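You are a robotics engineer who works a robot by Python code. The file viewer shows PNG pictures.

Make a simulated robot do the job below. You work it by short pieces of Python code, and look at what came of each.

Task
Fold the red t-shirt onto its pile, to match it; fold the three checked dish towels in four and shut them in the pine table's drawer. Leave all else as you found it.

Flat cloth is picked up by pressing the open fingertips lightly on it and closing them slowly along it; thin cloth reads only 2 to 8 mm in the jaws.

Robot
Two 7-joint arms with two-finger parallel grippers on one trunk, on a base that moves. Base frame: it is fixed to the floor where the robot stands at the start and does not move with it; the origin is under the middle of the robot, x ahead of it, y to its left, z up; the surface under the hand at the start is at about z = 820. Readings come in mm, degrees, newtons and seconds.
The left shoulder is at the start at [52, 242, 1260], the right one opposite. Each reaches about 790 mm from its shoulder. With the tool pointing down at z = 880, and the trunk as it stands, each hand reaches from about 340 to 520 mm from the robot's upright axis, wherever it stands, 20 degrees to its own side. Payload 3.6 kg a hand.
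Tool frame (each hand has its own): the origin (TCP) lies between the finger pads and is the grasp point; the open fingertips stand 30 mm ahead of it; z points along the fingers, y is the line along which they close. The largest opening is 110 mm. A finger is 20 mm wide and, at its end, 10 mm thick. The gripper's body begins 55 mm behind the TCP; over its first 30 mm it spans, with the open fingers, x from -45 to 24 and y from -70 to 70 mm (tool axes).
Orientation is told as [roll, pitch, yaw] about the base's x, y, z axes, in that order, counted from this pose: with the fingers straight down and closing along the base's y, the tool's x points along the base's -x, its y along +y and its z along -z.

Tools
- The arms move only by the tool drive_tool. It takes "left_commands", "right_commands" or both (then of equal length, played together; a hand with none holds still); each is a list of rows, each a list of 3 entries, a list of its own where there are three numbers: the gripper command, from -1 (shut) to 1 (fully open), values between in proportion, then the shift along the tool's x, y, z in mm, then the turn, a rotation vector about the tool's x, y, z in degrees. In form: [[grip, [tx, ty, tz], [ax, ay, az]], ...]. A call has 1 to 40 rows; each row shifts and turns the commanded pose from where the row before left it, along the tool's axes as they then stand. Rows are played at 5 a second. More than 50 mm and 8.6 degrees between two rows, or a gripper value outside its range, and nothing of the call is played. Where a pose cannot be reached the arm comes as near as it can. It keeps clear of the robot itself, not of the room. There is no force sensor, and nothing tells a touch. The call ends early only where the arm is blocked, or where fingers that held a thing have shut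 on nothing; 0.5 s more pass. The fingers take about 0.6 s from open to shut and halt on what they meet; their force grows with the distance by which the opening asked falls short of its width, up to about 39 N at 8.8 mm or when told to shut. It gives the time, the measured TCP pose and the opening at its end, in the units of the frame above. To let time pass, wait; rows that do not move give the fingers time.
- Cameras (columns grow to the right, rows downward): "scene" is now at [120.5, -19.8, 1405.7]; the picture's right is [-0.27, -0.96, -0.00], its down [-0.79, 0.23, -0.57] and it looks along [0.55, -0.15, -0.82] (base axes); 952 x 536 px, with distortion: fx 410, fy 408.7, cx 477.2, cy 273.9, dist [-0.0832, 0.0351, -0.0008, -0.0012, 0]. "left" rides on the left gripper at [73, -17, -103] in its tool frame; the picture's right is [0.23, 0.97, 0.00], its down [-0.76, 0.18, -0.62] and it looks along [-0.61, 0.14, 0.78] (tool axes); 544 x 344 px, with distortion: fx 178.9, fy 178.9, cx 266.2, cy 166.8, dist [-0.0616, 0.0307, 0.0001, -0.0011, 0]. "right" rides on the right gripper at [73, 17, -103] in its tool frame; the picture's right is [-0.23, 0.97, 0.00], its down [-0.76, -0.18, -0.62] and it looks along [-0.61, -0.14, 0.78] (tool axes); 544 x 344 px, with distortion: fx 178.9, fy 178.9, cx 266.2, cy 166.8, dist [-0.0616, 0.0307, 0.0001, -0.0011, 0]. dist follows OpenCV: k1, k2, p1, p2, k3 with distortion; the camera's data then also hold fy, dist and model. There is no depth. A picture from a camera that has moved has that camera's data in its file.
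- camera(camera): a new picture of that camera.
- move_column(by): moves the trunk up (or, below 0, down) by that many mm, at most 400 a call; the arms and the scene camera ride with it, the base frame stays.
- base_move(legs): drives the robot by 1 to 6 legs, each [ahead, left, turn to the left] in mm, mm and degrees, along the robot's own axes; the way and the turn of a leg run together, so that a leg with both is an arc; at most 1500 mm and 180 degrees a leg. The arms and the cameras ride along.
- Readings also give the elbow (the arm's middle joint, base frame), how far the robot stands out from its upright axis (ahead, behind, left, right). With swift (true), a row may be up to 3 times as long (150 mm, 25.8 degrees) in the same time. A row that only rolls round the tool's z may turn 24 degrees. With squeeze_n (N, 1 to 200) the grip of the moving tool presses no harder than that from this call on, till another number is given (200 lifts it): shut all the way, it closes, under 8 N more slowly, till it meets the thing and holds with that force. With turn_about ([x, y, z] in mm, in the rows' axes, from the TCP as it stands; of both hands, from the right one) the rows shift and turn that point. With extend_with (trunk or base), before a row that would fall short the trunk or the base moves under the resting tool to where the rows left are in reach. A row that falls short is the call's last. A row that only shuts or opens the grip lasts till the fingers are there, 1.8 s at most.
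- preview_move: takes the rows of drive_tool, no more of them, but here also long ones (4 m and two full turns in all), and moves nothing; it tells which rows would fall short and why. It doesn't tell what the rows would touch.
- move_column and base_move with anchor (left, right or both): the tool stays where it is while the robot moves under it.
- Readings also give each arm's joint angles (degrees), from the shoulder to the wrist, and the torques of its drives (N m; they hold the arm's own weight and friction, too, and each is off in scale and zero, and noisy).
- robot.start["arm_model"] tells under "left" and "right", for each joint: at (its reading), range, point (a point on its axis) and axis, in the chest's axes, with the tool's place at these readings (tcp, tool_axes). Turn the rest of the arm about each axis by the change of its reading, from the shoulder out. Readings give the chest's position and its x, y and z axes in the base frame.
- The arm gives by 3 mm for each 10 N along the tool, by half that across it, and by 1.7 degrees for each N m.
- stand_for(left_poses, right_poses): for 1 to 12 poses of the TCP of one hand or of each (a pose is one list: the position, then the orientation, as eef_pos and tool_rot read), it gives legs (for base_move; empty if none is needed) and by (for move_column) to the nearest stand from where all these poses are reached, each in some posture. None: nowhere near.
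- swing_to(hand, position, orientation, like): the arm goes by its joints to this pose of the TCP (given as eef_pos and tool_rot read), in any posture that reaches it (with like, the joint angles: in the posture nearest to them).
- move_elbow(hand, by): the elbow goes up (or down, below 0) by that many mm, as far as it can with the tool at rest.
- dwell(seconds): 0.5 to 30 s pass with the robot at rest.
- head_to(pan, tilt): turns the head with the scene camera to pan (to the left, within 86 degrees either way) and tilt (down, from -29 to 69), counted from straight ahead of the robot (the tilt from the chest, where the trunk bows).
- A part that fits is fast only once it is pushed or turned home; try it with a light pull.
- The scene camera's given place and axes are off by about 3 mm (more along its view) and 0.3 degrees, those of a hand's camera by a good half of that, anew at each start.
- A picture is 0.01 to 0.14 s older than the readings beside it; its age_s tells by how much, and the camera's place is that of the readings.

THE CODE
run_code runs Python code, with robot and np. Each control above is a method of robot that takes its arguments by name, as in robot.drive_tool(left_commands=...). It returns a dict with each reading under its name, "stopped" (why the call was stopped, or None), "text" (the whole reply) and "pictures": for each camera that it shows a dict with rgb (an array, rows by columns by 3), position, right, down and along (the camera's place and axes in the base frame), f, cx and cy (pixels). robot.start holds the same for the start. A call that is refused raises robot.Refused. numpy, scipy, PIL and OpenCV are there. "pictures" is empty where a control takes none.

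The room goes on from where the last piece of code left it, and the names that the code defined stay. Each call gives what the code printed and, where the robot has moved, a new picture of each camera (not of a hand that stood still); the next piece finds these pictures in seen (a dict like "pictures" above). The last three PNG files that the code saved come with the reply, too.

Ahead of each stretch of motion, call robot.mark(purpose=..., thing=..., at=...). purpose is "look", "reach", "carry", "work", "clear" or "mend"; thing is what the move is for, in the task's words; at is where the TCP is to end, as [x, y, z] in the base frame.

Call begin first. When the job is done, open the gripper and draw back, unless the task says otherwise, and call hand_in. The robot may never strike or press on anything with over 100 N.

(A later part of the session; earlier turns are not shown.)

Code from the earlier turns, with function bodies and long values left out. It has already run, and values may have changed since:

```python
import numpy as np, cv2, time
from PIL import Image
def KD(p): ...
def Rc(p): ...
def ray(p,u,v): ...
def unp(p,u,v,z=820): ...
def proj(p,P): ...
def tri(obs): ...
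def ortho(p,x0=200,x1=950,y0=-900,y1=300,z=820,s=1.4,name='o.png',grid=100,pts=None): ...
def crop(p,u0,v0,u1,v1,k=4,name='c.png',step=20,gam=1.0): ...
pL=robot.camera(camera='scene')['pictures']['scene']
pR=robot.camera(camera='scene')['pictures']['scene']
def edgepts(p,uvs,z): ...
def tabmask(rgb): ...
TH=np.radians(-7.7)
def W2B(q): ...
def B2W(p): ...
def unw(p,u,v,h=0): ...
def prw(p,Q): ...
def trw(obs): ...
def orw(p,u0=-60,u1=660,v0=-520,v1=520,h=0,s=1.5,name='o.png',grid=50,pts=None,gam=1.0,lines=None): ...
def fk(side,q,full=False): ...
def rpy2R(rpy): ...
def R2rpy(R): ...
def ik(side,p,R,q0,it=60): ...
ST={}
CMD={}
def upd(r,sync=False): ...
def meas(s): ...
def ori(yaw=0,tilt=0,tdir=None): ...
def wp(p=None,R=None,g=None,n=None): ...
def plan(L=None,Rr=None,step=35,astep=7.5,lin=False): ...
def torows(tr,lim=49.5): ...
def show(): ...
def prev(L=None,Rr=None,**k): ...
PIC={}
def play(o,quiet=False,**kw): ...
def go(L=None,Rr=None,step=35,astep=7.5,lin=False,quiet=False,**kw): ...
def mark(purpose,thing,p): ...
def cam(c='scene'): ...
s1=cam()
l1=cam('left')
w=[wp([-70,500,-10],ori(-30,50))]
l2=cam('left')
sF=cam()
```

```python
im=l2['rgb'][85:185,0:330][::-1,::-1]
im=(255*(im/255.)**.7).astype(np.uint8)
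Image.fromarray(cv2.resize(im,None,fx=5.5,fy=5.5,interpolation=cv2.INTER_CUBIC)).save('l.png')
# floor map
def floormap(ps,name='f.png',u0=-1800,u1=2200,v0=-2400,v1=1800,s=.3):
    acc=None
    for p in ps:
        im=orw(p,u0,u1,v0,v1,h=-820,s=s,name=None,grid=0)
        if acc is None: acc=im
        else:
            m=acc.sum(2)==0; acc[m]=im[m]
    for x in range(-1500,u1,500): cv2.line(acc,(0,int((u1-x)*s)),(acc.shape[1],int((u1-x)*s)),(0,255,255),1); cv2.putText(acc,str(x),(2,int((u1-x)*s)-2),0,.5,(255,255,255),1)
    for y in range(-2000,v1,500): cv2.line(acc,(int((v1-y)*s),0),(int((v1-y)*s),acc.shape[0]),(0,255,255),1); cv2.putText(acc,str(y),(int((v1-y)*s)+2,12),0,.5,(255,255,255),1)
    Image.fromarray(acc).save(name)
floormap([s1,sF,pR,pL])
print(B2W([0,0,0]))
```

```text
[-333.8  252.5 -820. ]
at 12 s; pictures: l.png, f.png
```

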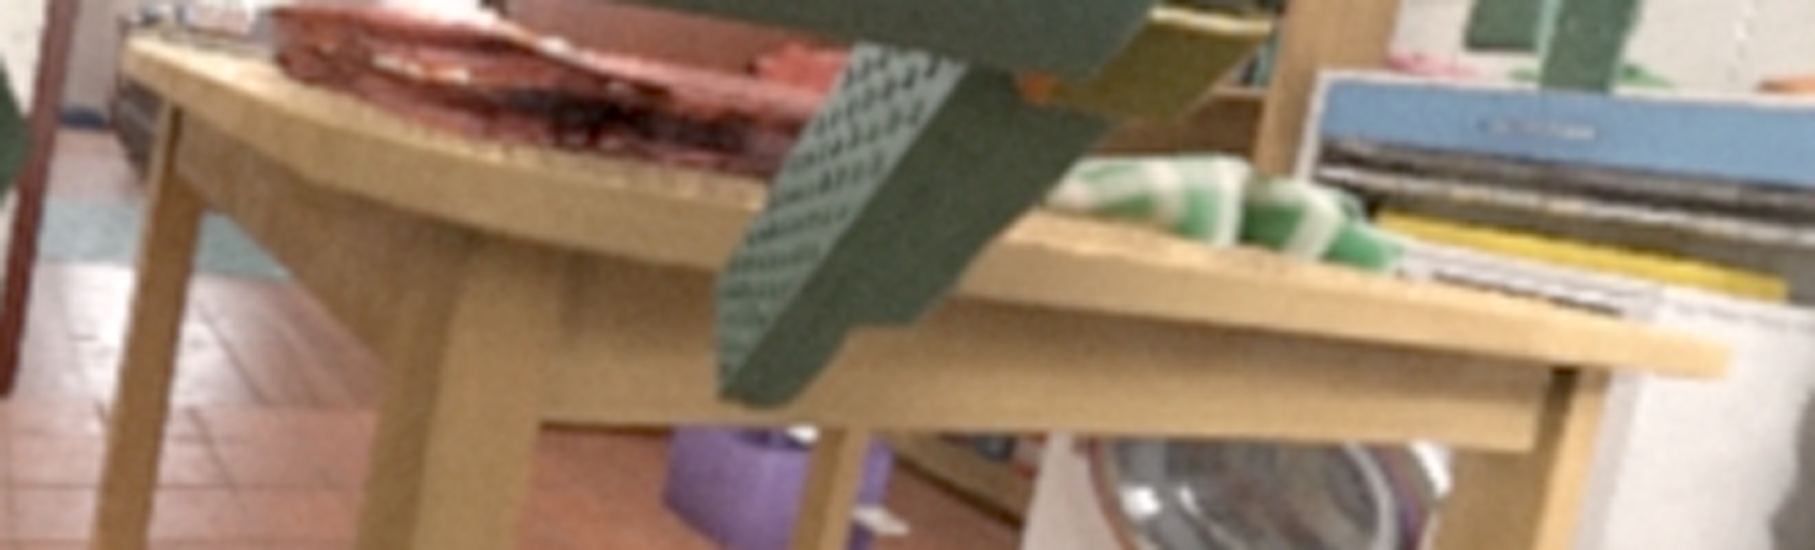

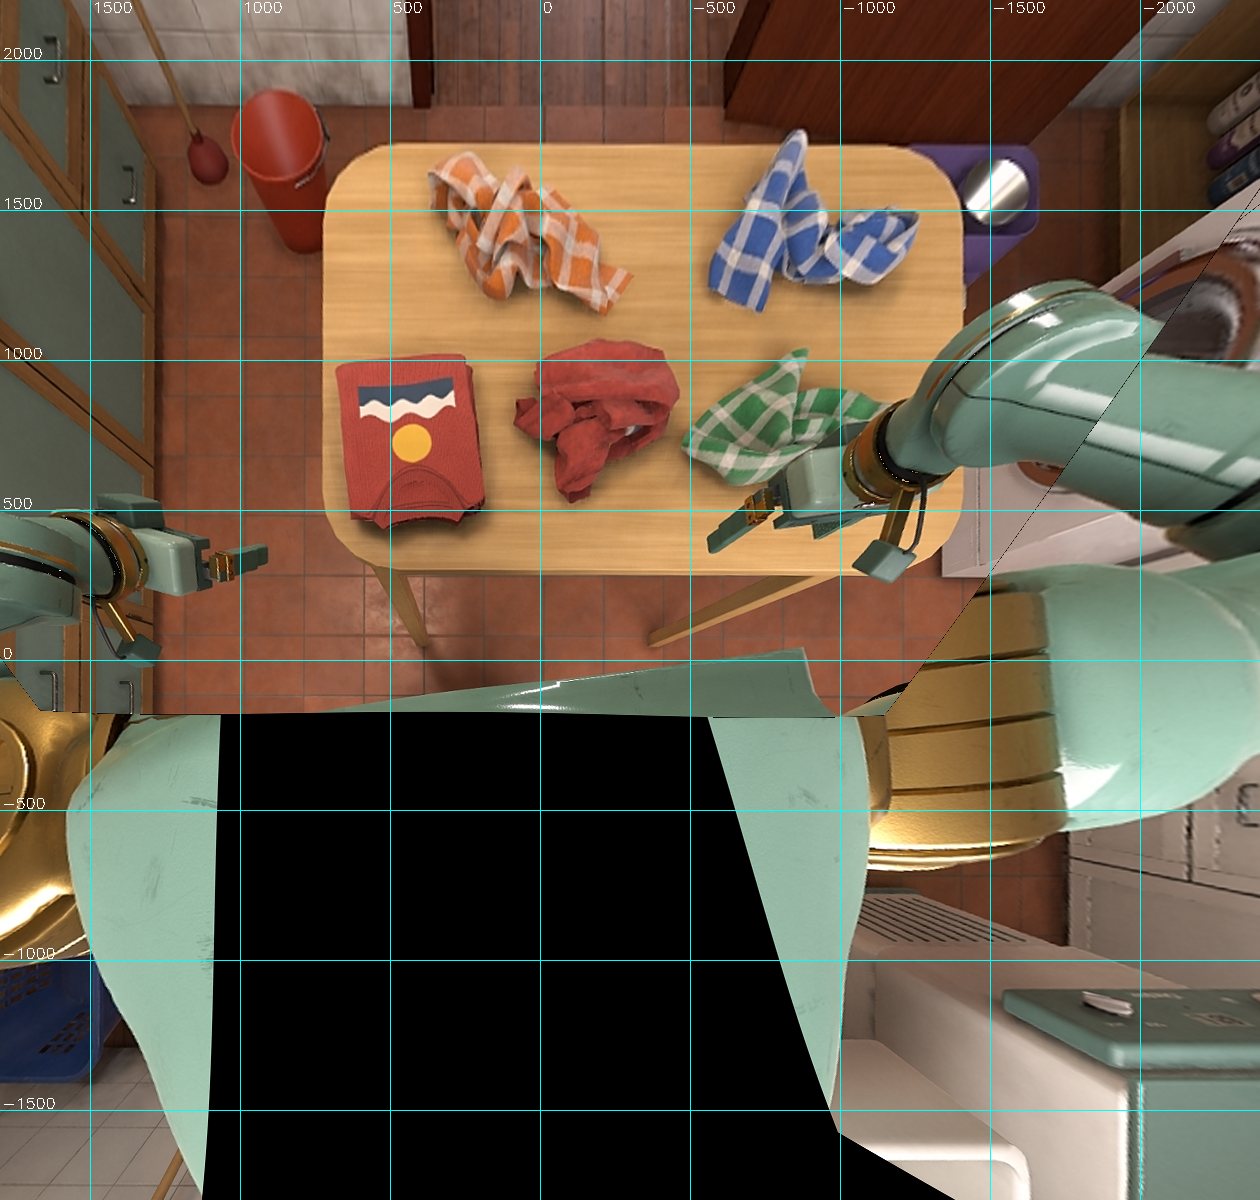

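```python
mark('look',"pine table's drawer",[-330,620,-10])
upd(robot.head_to(pan=85,tilt=25))
r=robot.base_move(legs=[[0,0,55]]); upd(r,True); print(r['stopped'],ST['robot x, y, heading'])
sB=cam()
Image.fromarray(sB['rgb']).resize((1666,938),Image.LANCZOS).save('a.png')
```

```text
None [0.5, -1.2, 55.4]
at 17 s; pictures: scene, right, left, a.png
```

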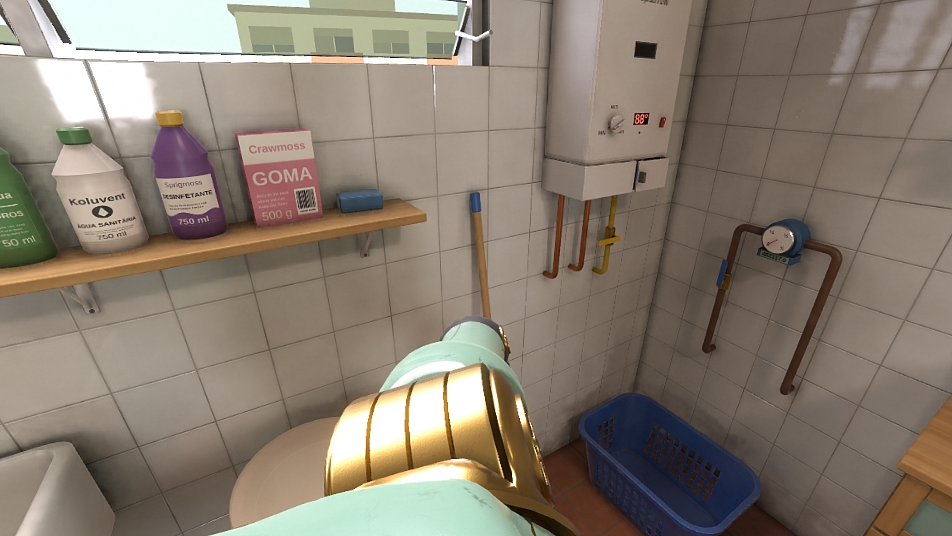

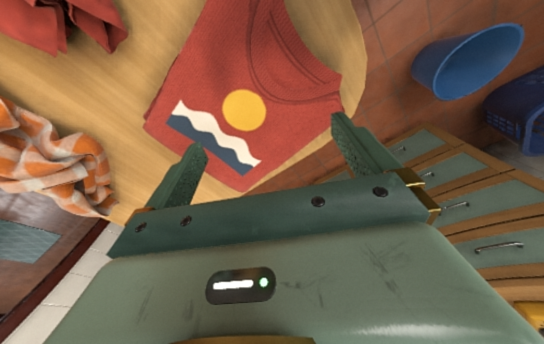

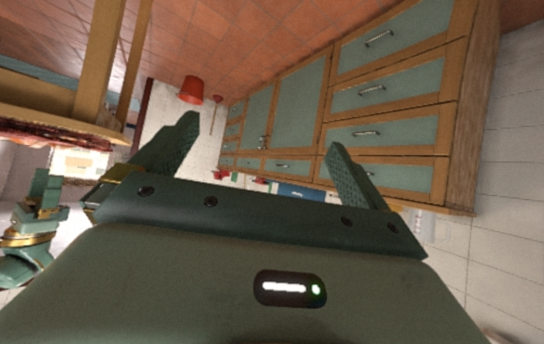

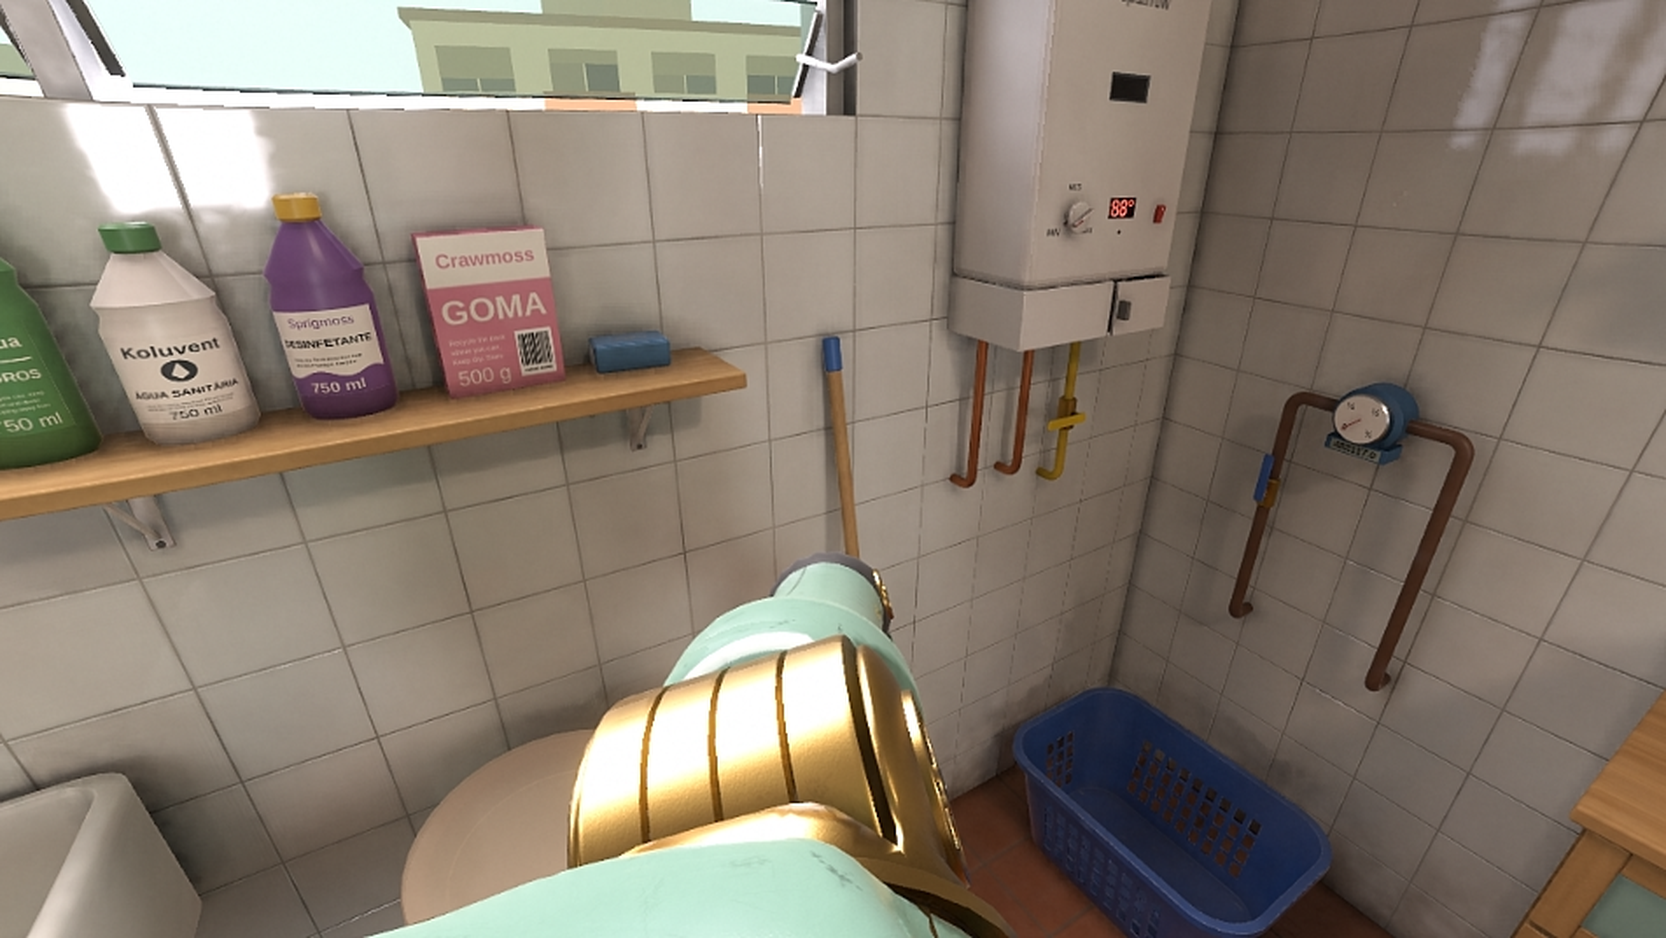

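```python
def basew():
    x,y,h=ST['robot x, y, heading']; b=B2W([x,y,820]); return b[0],b[1],h-np.degrees(TH)
def R2W(q):
    u,v,h=basew(); a=np.radians(h); return np.array([u+q[0]*np.cos(a)-q[1]*np.sin(a),v+q[0]*np.sin(a)+q[1]*np.cos(a),q[2]])
def leg(frm,to):
    u,v,h=frm; a=np.radians(h); d=np.array([to[0]-u,to[1]-v]); d=np.array([[np.cos(a),np.sin(a)],[-np.sin(a),np.cos(a)]])@d
    th=to[2]-h; t=np.radians(th)
    if abs(t)>1e-4:
        V=np.array([[np.sin(t),-(1-np.cos(t))],[1-np.cos(t),np.sin(t)]])/t; d=np.linalg.solve(V,d)
    return [float(d[0]),float(d[1]),float(th)]
def drive(*tos,**kw):
    cur=basew(); legs=[]
    for t in tos: legs.append(leg(cur,t)); cur=t
    r=robot.base_move(legs=legs,**kw); upd(r,True); PIC.update(r.get('pictures') or {}); print('base',np.array(basew()),r['stopped'],ST['stands out']); return r
rP=cam('right')
h=basew()[2]
mark('reach','checked dish towels',[50,320,130])
go([wp(R2W([300,350,130]),ori(h,15))])
drive((-250,-30,0))
upd(robot.head_to(pan=0,tilt=56))
s2=cam(); orw(s2)
crop(rP,120,0,380,220,5,'r.png',20)
```

```text
STOPPED None ['left hand out of reach, approached as far as the arm can: row 5 (row 5: joint 4 at its end (1 is at the shoulder); short by 17.0 mm and 4.0 degrees)', "left joints allow a turn about the tool's z of: [250.0, -90.0]", 'trunk travel left (down, up): [-375.0, 388.0]']
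left tip [-466.   653.7   77.6] err [ 43.6 -23.6 -52.4] ang 18.8 w 110.0 q [ 39  88 -82 144  35 -56  82] elb [-794.  568.  412.]
right tip [130.6 337.8 105.8] err [ 0.2 -0.4 -0.1] ang 0.1 w 110.0 q [  6  90 -28 133  96 -84  70] elb [196.  74. 429.]
Traceback (most recent call last):
  File "code14", line 19, in <module>
    go([wp(R2W([300,350,130]),ori(h,15))])
    ~~^^^^^^^^^^^^^^^^^^^^^^^^^^^^^^^^^^^^
  File "code7", line 81, in go
    return play(o,quiet,**kw)
  File "code7", line 70, in play
    print('STOPPED',r['stopped'],[l for l in r['text'].split('\n') if ':' not in l[:28] or 'short' in l]); show(); upd(r,True); raise RuntimeError('stopped')
                                                                                                                                ^^^^^^^^^^^^^^^^^^^^^^^^^^^^^
RuntimeError: stopped
at 18 s; pictures: scene, left
```

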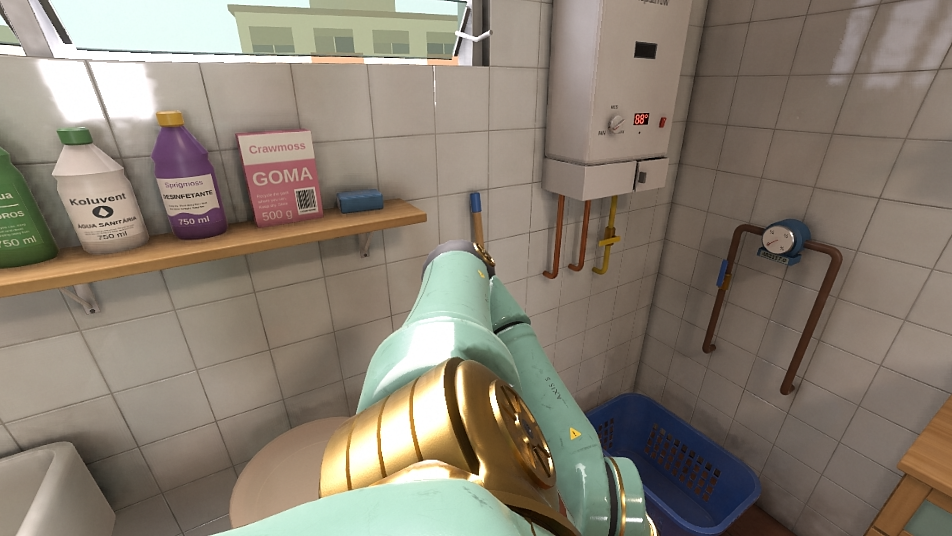

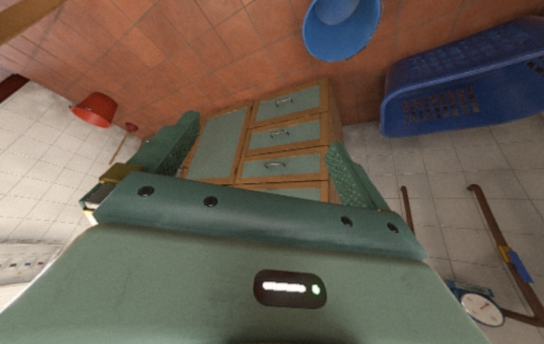

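```python
def check(o):
    n=len(list(o.values())[0][0])-1
    if n>40:
        idx=np.unique(np.round(np.linspace(0,n,41)).astype(int)); o={s:tuple(a[idx] for a in t) for s,t in o.items()}
    r=robot.preview_move(**{s+'_commands':torows(t) for s,t in o.items()})
    ok='every row is in reach' in r['text'] and 'short' not in r['text']
    return ok,r['text']
def mkplan(L=None,Rr=None,step=35,astep=7.5,lin=False,swift=False):
    st_=step
    while True:
        o=plan(L,Rr,st_,astep,lin)
        mx=max(np.linalg.norm(r[1]) for t in o.values() for r in torows(t))
        if mx<=(149 if swift else 49.7): return o
        st_*=.93
def go(L=None,Rr=None,step=35,astep=7.5,lin=False,quiet=False,force=False,**kw):
    o=mkplan(L,Rr,step,astep,lin,kw.get('swift',False))
    ok,t=check(o)
    if not ok and not force:
        print('PREVIEW:',t[:900]); raise RuntimeError('not in reach; nothing moved')
    return play(o,quiet,**kw)
def prev(L=None,Rr=None,**k):
    o=mkplan(L,Rr,**k); ok,t=check(o); print(len(list(o.values())[0][0])-1,'rows:',t[:700]); return ok
mark('reach','checked dish towels',[50,320,80])
drive((-250,-30,0))
upd(robot.head_to(pan=0,tilt=56))
s2=cam(); orw(s2)
crop(rP,120,0,380,220,5,'r.png',20)
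show()
```

```text
base [-245.   -30.8    1.7] None [340.0, 320.0, 620.0, 620.0]
left tip [ 45.  278.9  76.9] err [-0.3 -0.4  0.2] ang 0.1 w 110.0 q [ 39  88 -82 144  35 -56  82] elb [-186.  527.  411.]
right tip [  52.4 -395.3  105.8] err [-0.1 -0.5 -0.2] ang 0.1 w 110.0 q [  6  90 -28 133  96 -84  70] elb [-148. -579.  429.]
at 23 s; pictures: scene, right, left, o.png, r.png
```

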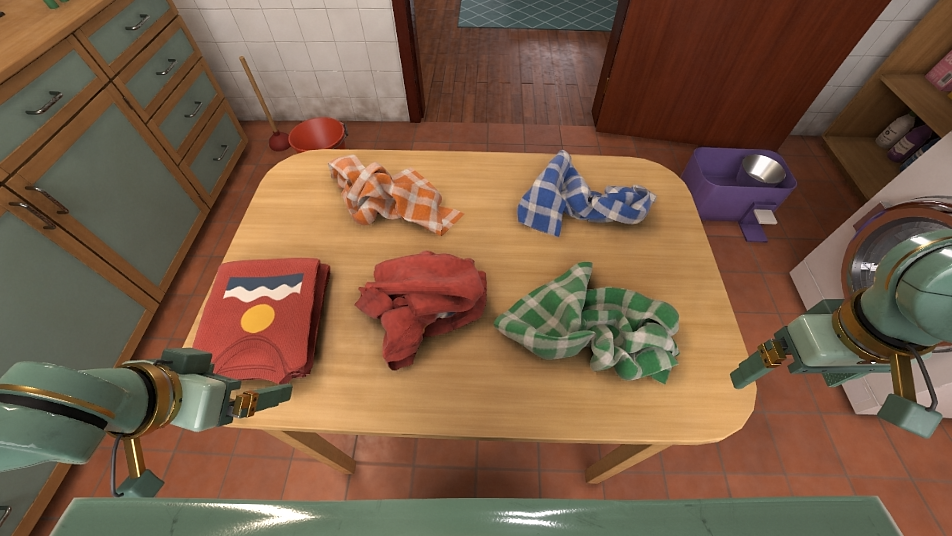

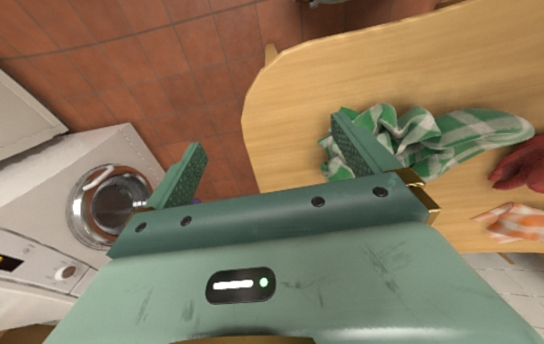

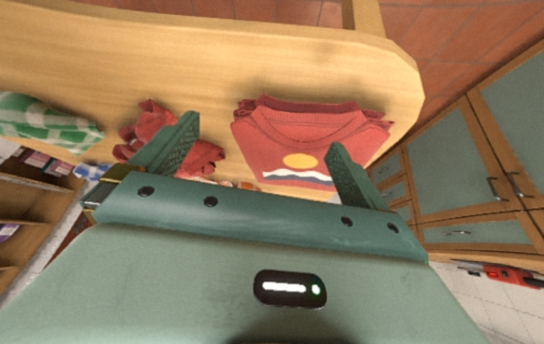

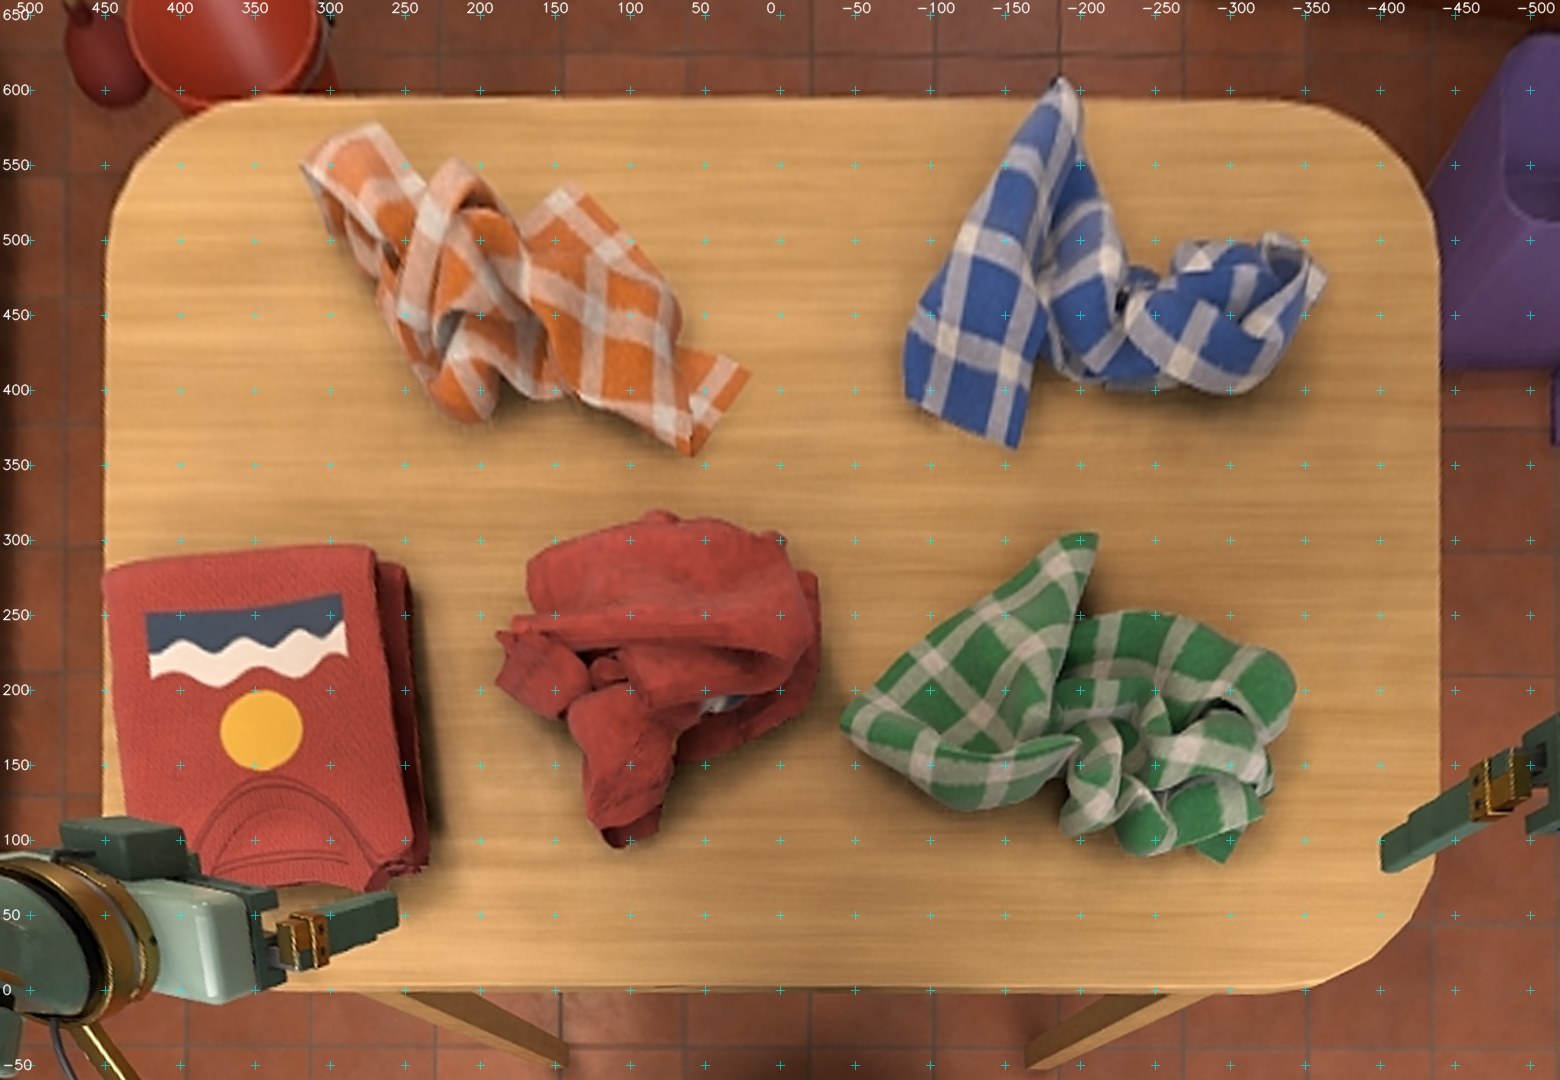

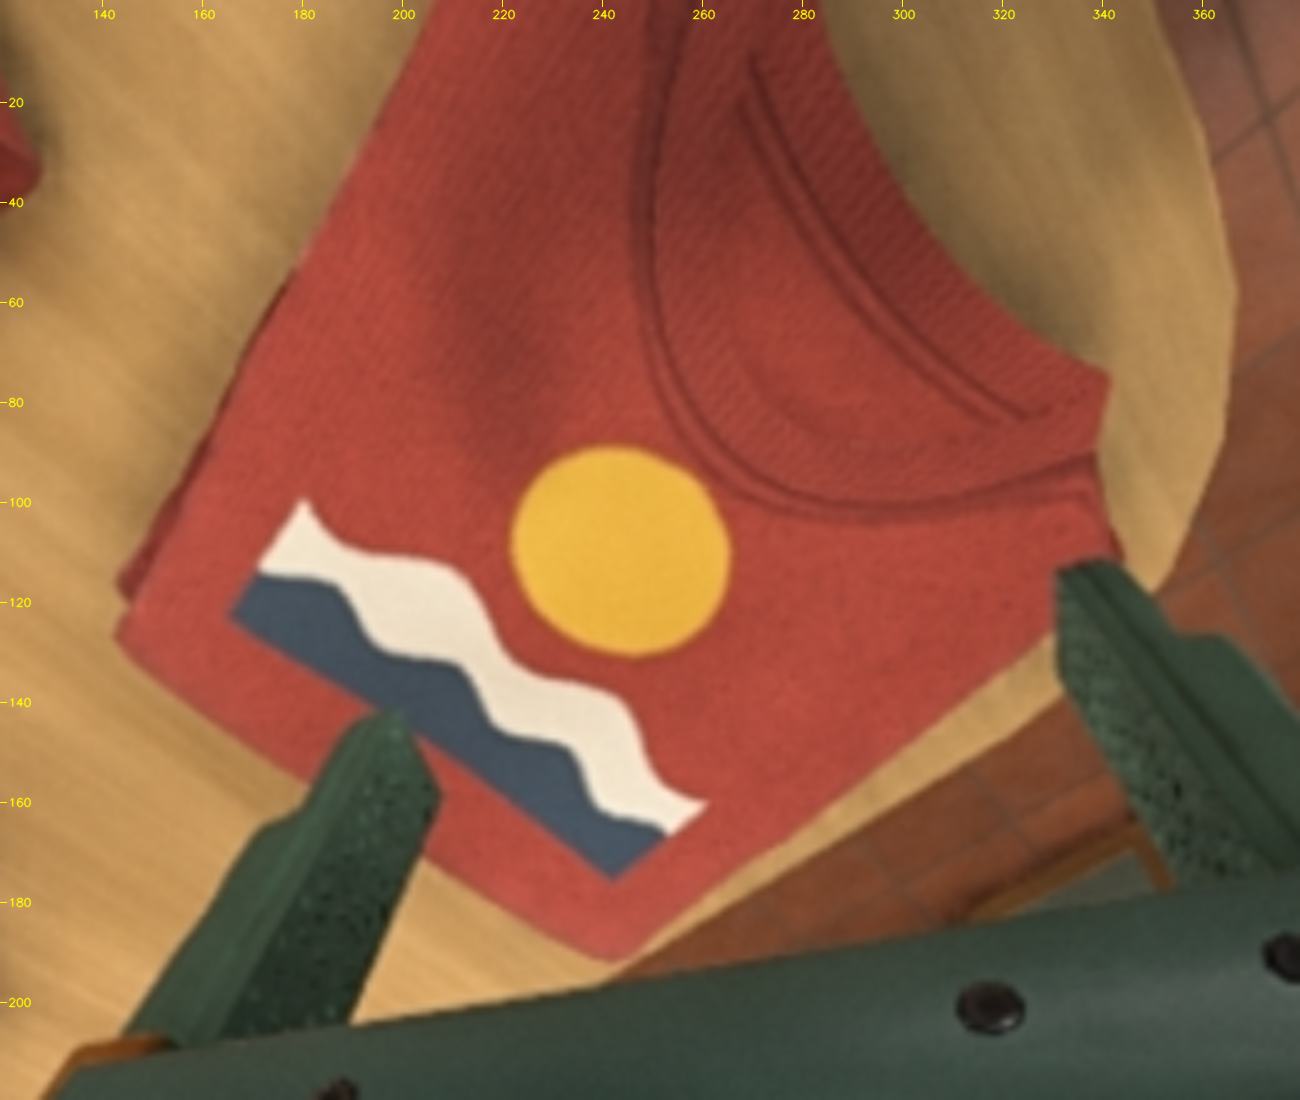

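```python
def sweep(ps,u0,u1,v0,v1,hs,s=1.0,win=11):
    best=None
    costs=[]
    for h in hs:
        ims=[cv2.GaussianBlur(orw(p,u0,u1,v0,v1,h=h,s=s,name=None,grid=0).astype(np.float32),(0,0),1.0) for p in ps]
        ims=[np.log(i+10) for i in ims]; ims=[i-cv2.GaussianBlur(i,(0,0),14) for i in ims]
        c=0
        for i in ims[1:]: c=c+np.abs(i-ims[0]).sum(2)
        costs.append(cv2.GaussianBlur(c,(0,0),win/2.5))
    return np.array(hs)[np.argmin(costs,0)]
import matplotlib; matplotlib.use('Agg'); import matplotlib.pyplot as plt
```

```text
Traceback (most recent call last):
  File "code16", line 12, in <module>
    import matplotlib; matplotlib.use('Agg'); import matplotlib.pyplot as plt
    ^^^^^^^^^^^^^^^^^
ModuleNotFoundError: No module named 'matplotlib'
at 23 s; pictures: none, as the robot has not moved
```

```python
def sweep(ps,u0,u1,v0,v1,hs,s=1.0,win=11):
    costs=[]
    for h in hs:
        ims=[cv2.GaussianBlur(orw(p,u0,u1,v0,v1,h=h,s=s,name=None,grid=0).astype(np.float32),(0,0),1.0) for p in ps]
        ims=[np.log(i+10) for i in ims]; ims=[i-cv2.GaussianBlur(i,(0,0),14) for i in ims]
        c=0
        for i in ims[1:]: c=c+np.abs(i-ims[0]).sum(2)
        costs.append(cv2.GaussianBlur(c,(0,0),win/2.5))
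    return np.array(hs)[np.argmin(costs,0)]
Hm=sweep([s2,s1],0,620,-450,460,list(range(-8,90,3)))
hv=cv2.applyColorMap(np.clip((Hm+8)*255/98,0,255).astype(np.uint8),cv2.COLORMAP_JET)[...,::-1].copy()
hv=cv2.resize(hv,None,fx=1.7,fy=1.7,interpolation=cv2.INTER_NEAREST)
for u in range(25,620,30):
    for v in range(-425,460,30):
        cv2.putText(hv,str(Hm[620-u,460-v]),(int((460-v)*1.7)-8,int((620-u)*1.7)+4),0,.38,(255,255,255),1,cv2.LINE_AA)
Image.fromarray(hv).save('h.png')
def suncen(p):
    h=cv2.cvtColor(p['rgb'],cv2.COLOR_RGB2HSV); m=((h[...,0]>17)&(h[...,0]<28)&(h[...,1]>165)&(h[...,2]>200)).astype(np.uint8)
    n,l,stt,c=cv2.connectedComponentsWithStats(m); i=1+np.argmax(stt[1:,4]); return c[i]
print(trw([(p,*suncen(p)) for p in (s1,s2)]),trw([(p,*suncen(p)) for p in (s1,s2,rP)]))
crop(s2,340,235,500,385,7,'c.png',10,gam=.8)
```

```text
(array([156.2, 325. ,  32.8]), array([0.2, 0.2])) (array([154.9, 324.4,  34.2]), array([0.7, 0.6, 0.9]))
at 23 s; pictures: h.png, c.png
```

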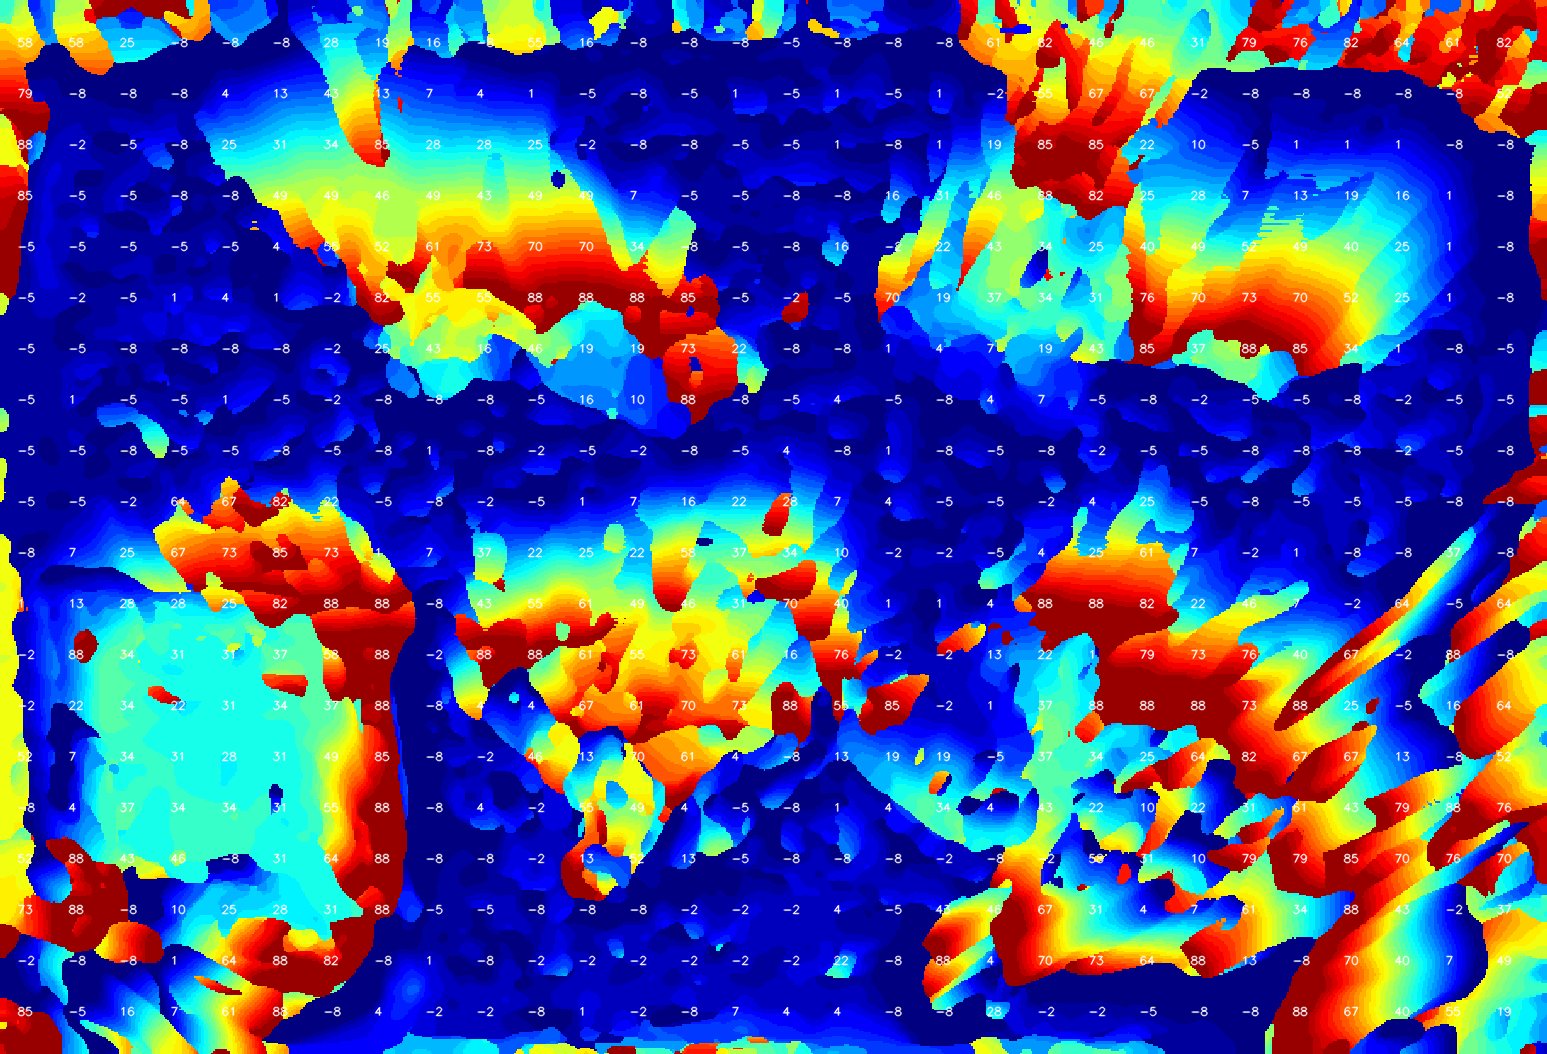

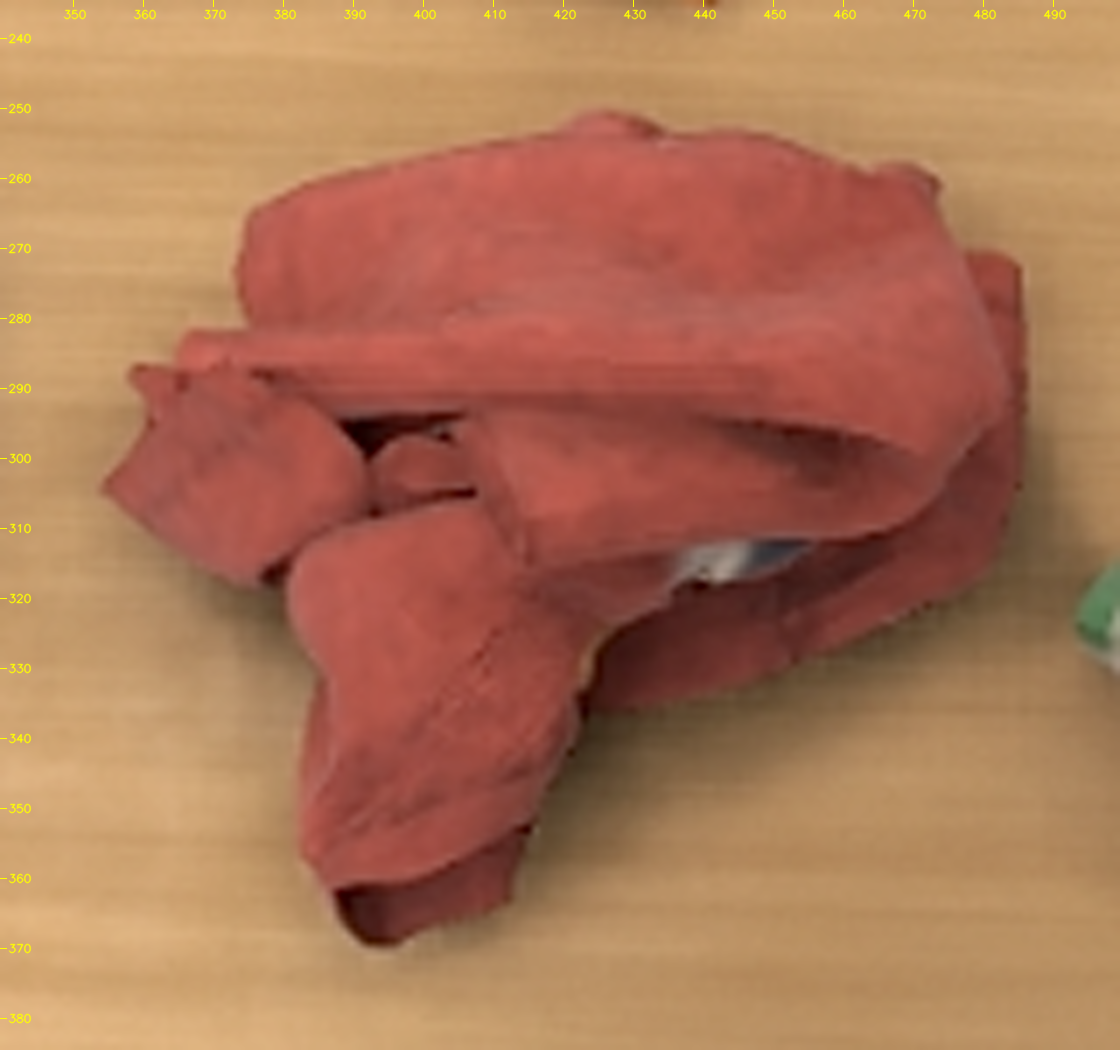

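```python
PILE=dict(nl=np.array([55,403]),nr=np.array([78,232]),fl=np.array([256,425]),fr=np.array([273,256]),h=33)
Lw=[wp([330,215,120],ori(0,35),75),wp([402,205,45],ori(0,42),75),wp([410,205,12],ori(0,42),75)]
Rw=[wp([330,-230,120],ori(0,35),75),wp([412,-215,45],ori(0,42),75),wp([420,-215,12],ori(0,42),75)]
prev(Lw,Rw)
L2=[wp([410,230,150],ori(0,50)),wp([470,330,270],ori(0,65)),wp([470,340,200],ori(0,62)),wp([350,340,40],ori(0,40))]
R2=[wp([420,-240,150],ori(0,50)),wp([490,-355,300],ori(0,65)),wp([490,-360,220],ori(0,62)),wp([350,-360,40],ori(0,40))]
prev(Lw+L2,Rw+R2)
```

```text
15 rows: every row is in reach
36 rows: every row is in reach
at 23 s; pictures: scene
```

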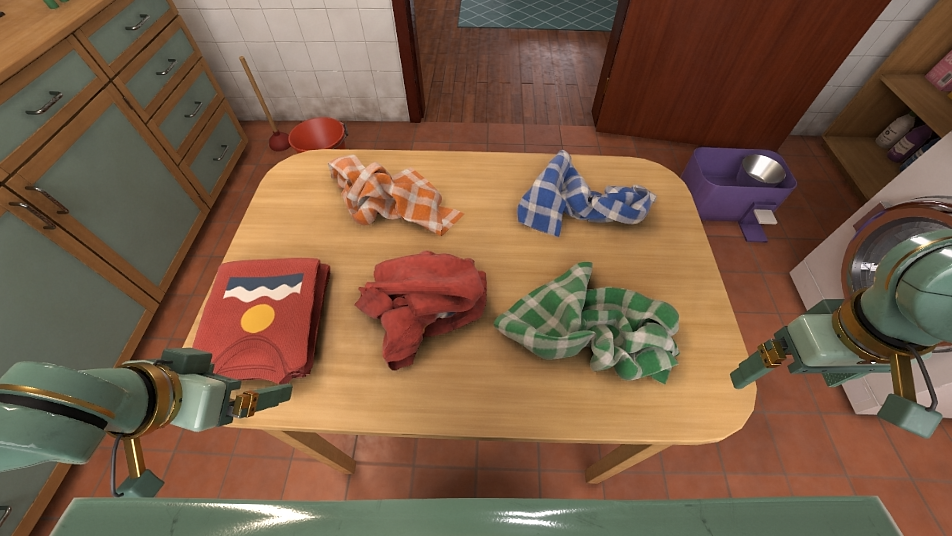

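```python
def grip(l=None,r=None,n=1,**kw):
    return go([wp(g=l,n=n)] if l is not None else None,[wp(g=r,n=n)] if r is not None else None,**kw)
Lw=[wp([330,215,120],ori(0,35),75),wp([402,205,45],ori(0,38),75),wp([408,205,11],ori(0,38),75)]
Rw=[wp([330,-230,120],ori(0,35),75),wp([410,-215,45],ori(0,38),75),wp([416,-215,11],ori(0,38),75)]
mark('reach','orange and blue dish towels',Rw[-1]['p'])
go(Lw,Rw)
grip(0,0,n=4)
mark('carry','orange and blue dish towels',[470,-330,300])
go([wp([410,215,140],ori(0,48)),wp([455,310,280],ori(0,63))],[wp([418,-225,140],ori(0,48)),wp([470,-330,300],ori(0,63))])
```

```text
left tip [407.6 204.7  11.7] err [-0.4 -0.3  0.7] ang 0.2 w 75.0 q [ 59  27 -74  65  46 -54  64] elb [ 32. 341. 275.]
right tip [ 415.8 -214.4   13.4] err [-0.2  0.6  2.4] ang 0.4 w 75.0 q [ 45  20 -47  67  35 -65  58] elb [  27. -350.  224.]
left tip [406.8 204.8  11.5] err [-1.2 -0.2  0.5] ang 0.3 w 6.0 q [ 58  28 -74  65  46 -54  64] elb [ 33. 342. 274.]
right tip [ 416.  -215.    13.3] err [-0.  -0.   2.3] ang 0.3 w 5.0 q [ 45  20 -47  67  35 -65  57] elb [  26. -351.  224.]
left tip [454.1 309.  279.8] err [-0.9 -1.  -0.2] ang 0.3 w 5.5 q [ 71  49 -64  88  46 -54  63] elb [  1. 440. 359.]
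right tip [ 469.7 -331.   300.1] err [-0.3 -1.   0.1] ang 0.1 w 4.7 q [ 55  40 -35  91  45 -69  52] elb [  29. -448.  298.]
at 37 s; pictures: scene, right, left
```

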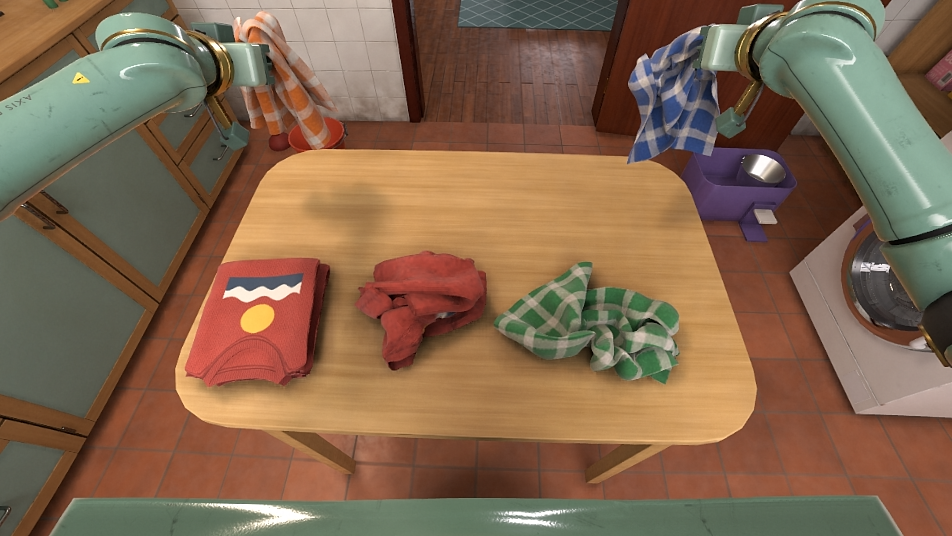

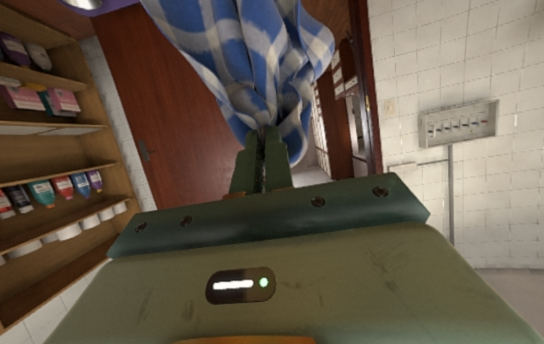

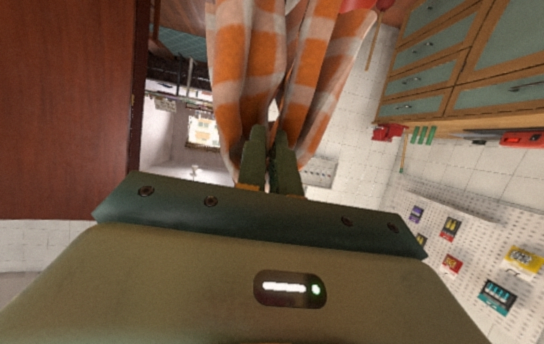

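```python
mark('carry','orange and blue dish towels',[365,-365,45])
go([wp([480,345,215],ori(0,62)),wp([440,345,120],ori(0,50)),wp([375,345,50],ori(0,38))],
   [wp([490,-365,230],ori(0,62)),wp([445,-365,120],ori(0,50)),wp([375,-365,45],ori(0,38))],step=28)
mark('clear','orange and blue dish towels',[300,-330,130])
go([wp(g=60,n=2),wp([320,335,125],ori(0,30)),wp([200,300,130],ori(0,15))],[wp(g=60,n=2),wp([320,-350,125],ori(0,30)),wp([150,-230,120],ori(0,10),80)])
s3=cam(); orw(s3)
```

```text
left tip [374.2 344.5  50.1] err [-0.8 -0.5  0.1] ang 0.3 w 5.5 q [ 59  49 -74  77  58 -48  52] elb [-20. 438. 314.]
right tip [ 374.7 -365.5   44.8] err [-0.3 -0.5 -0.2] ang 0.3 w 4.7 q [ 38  44 -41  83  51 -63  49] elb [ -31. -464.  251.]
left tip [199.6 299.7 130.8] err [-0.4 -0.3  0.8] ang 0.1 w 59.5 q [ 69  66 -78 116  90 -88  76] elb [-71. 493. 379.]
right tip [ 149.9 -231.1  120.9] err [-0.1 -1.1  0.9] ang 0.3 w 80.2 q [  47   50  -56  128   96 -122  108] elb [ -19. -486.  288.]
at 49 s; pictures: scene, right, left, o.png
```

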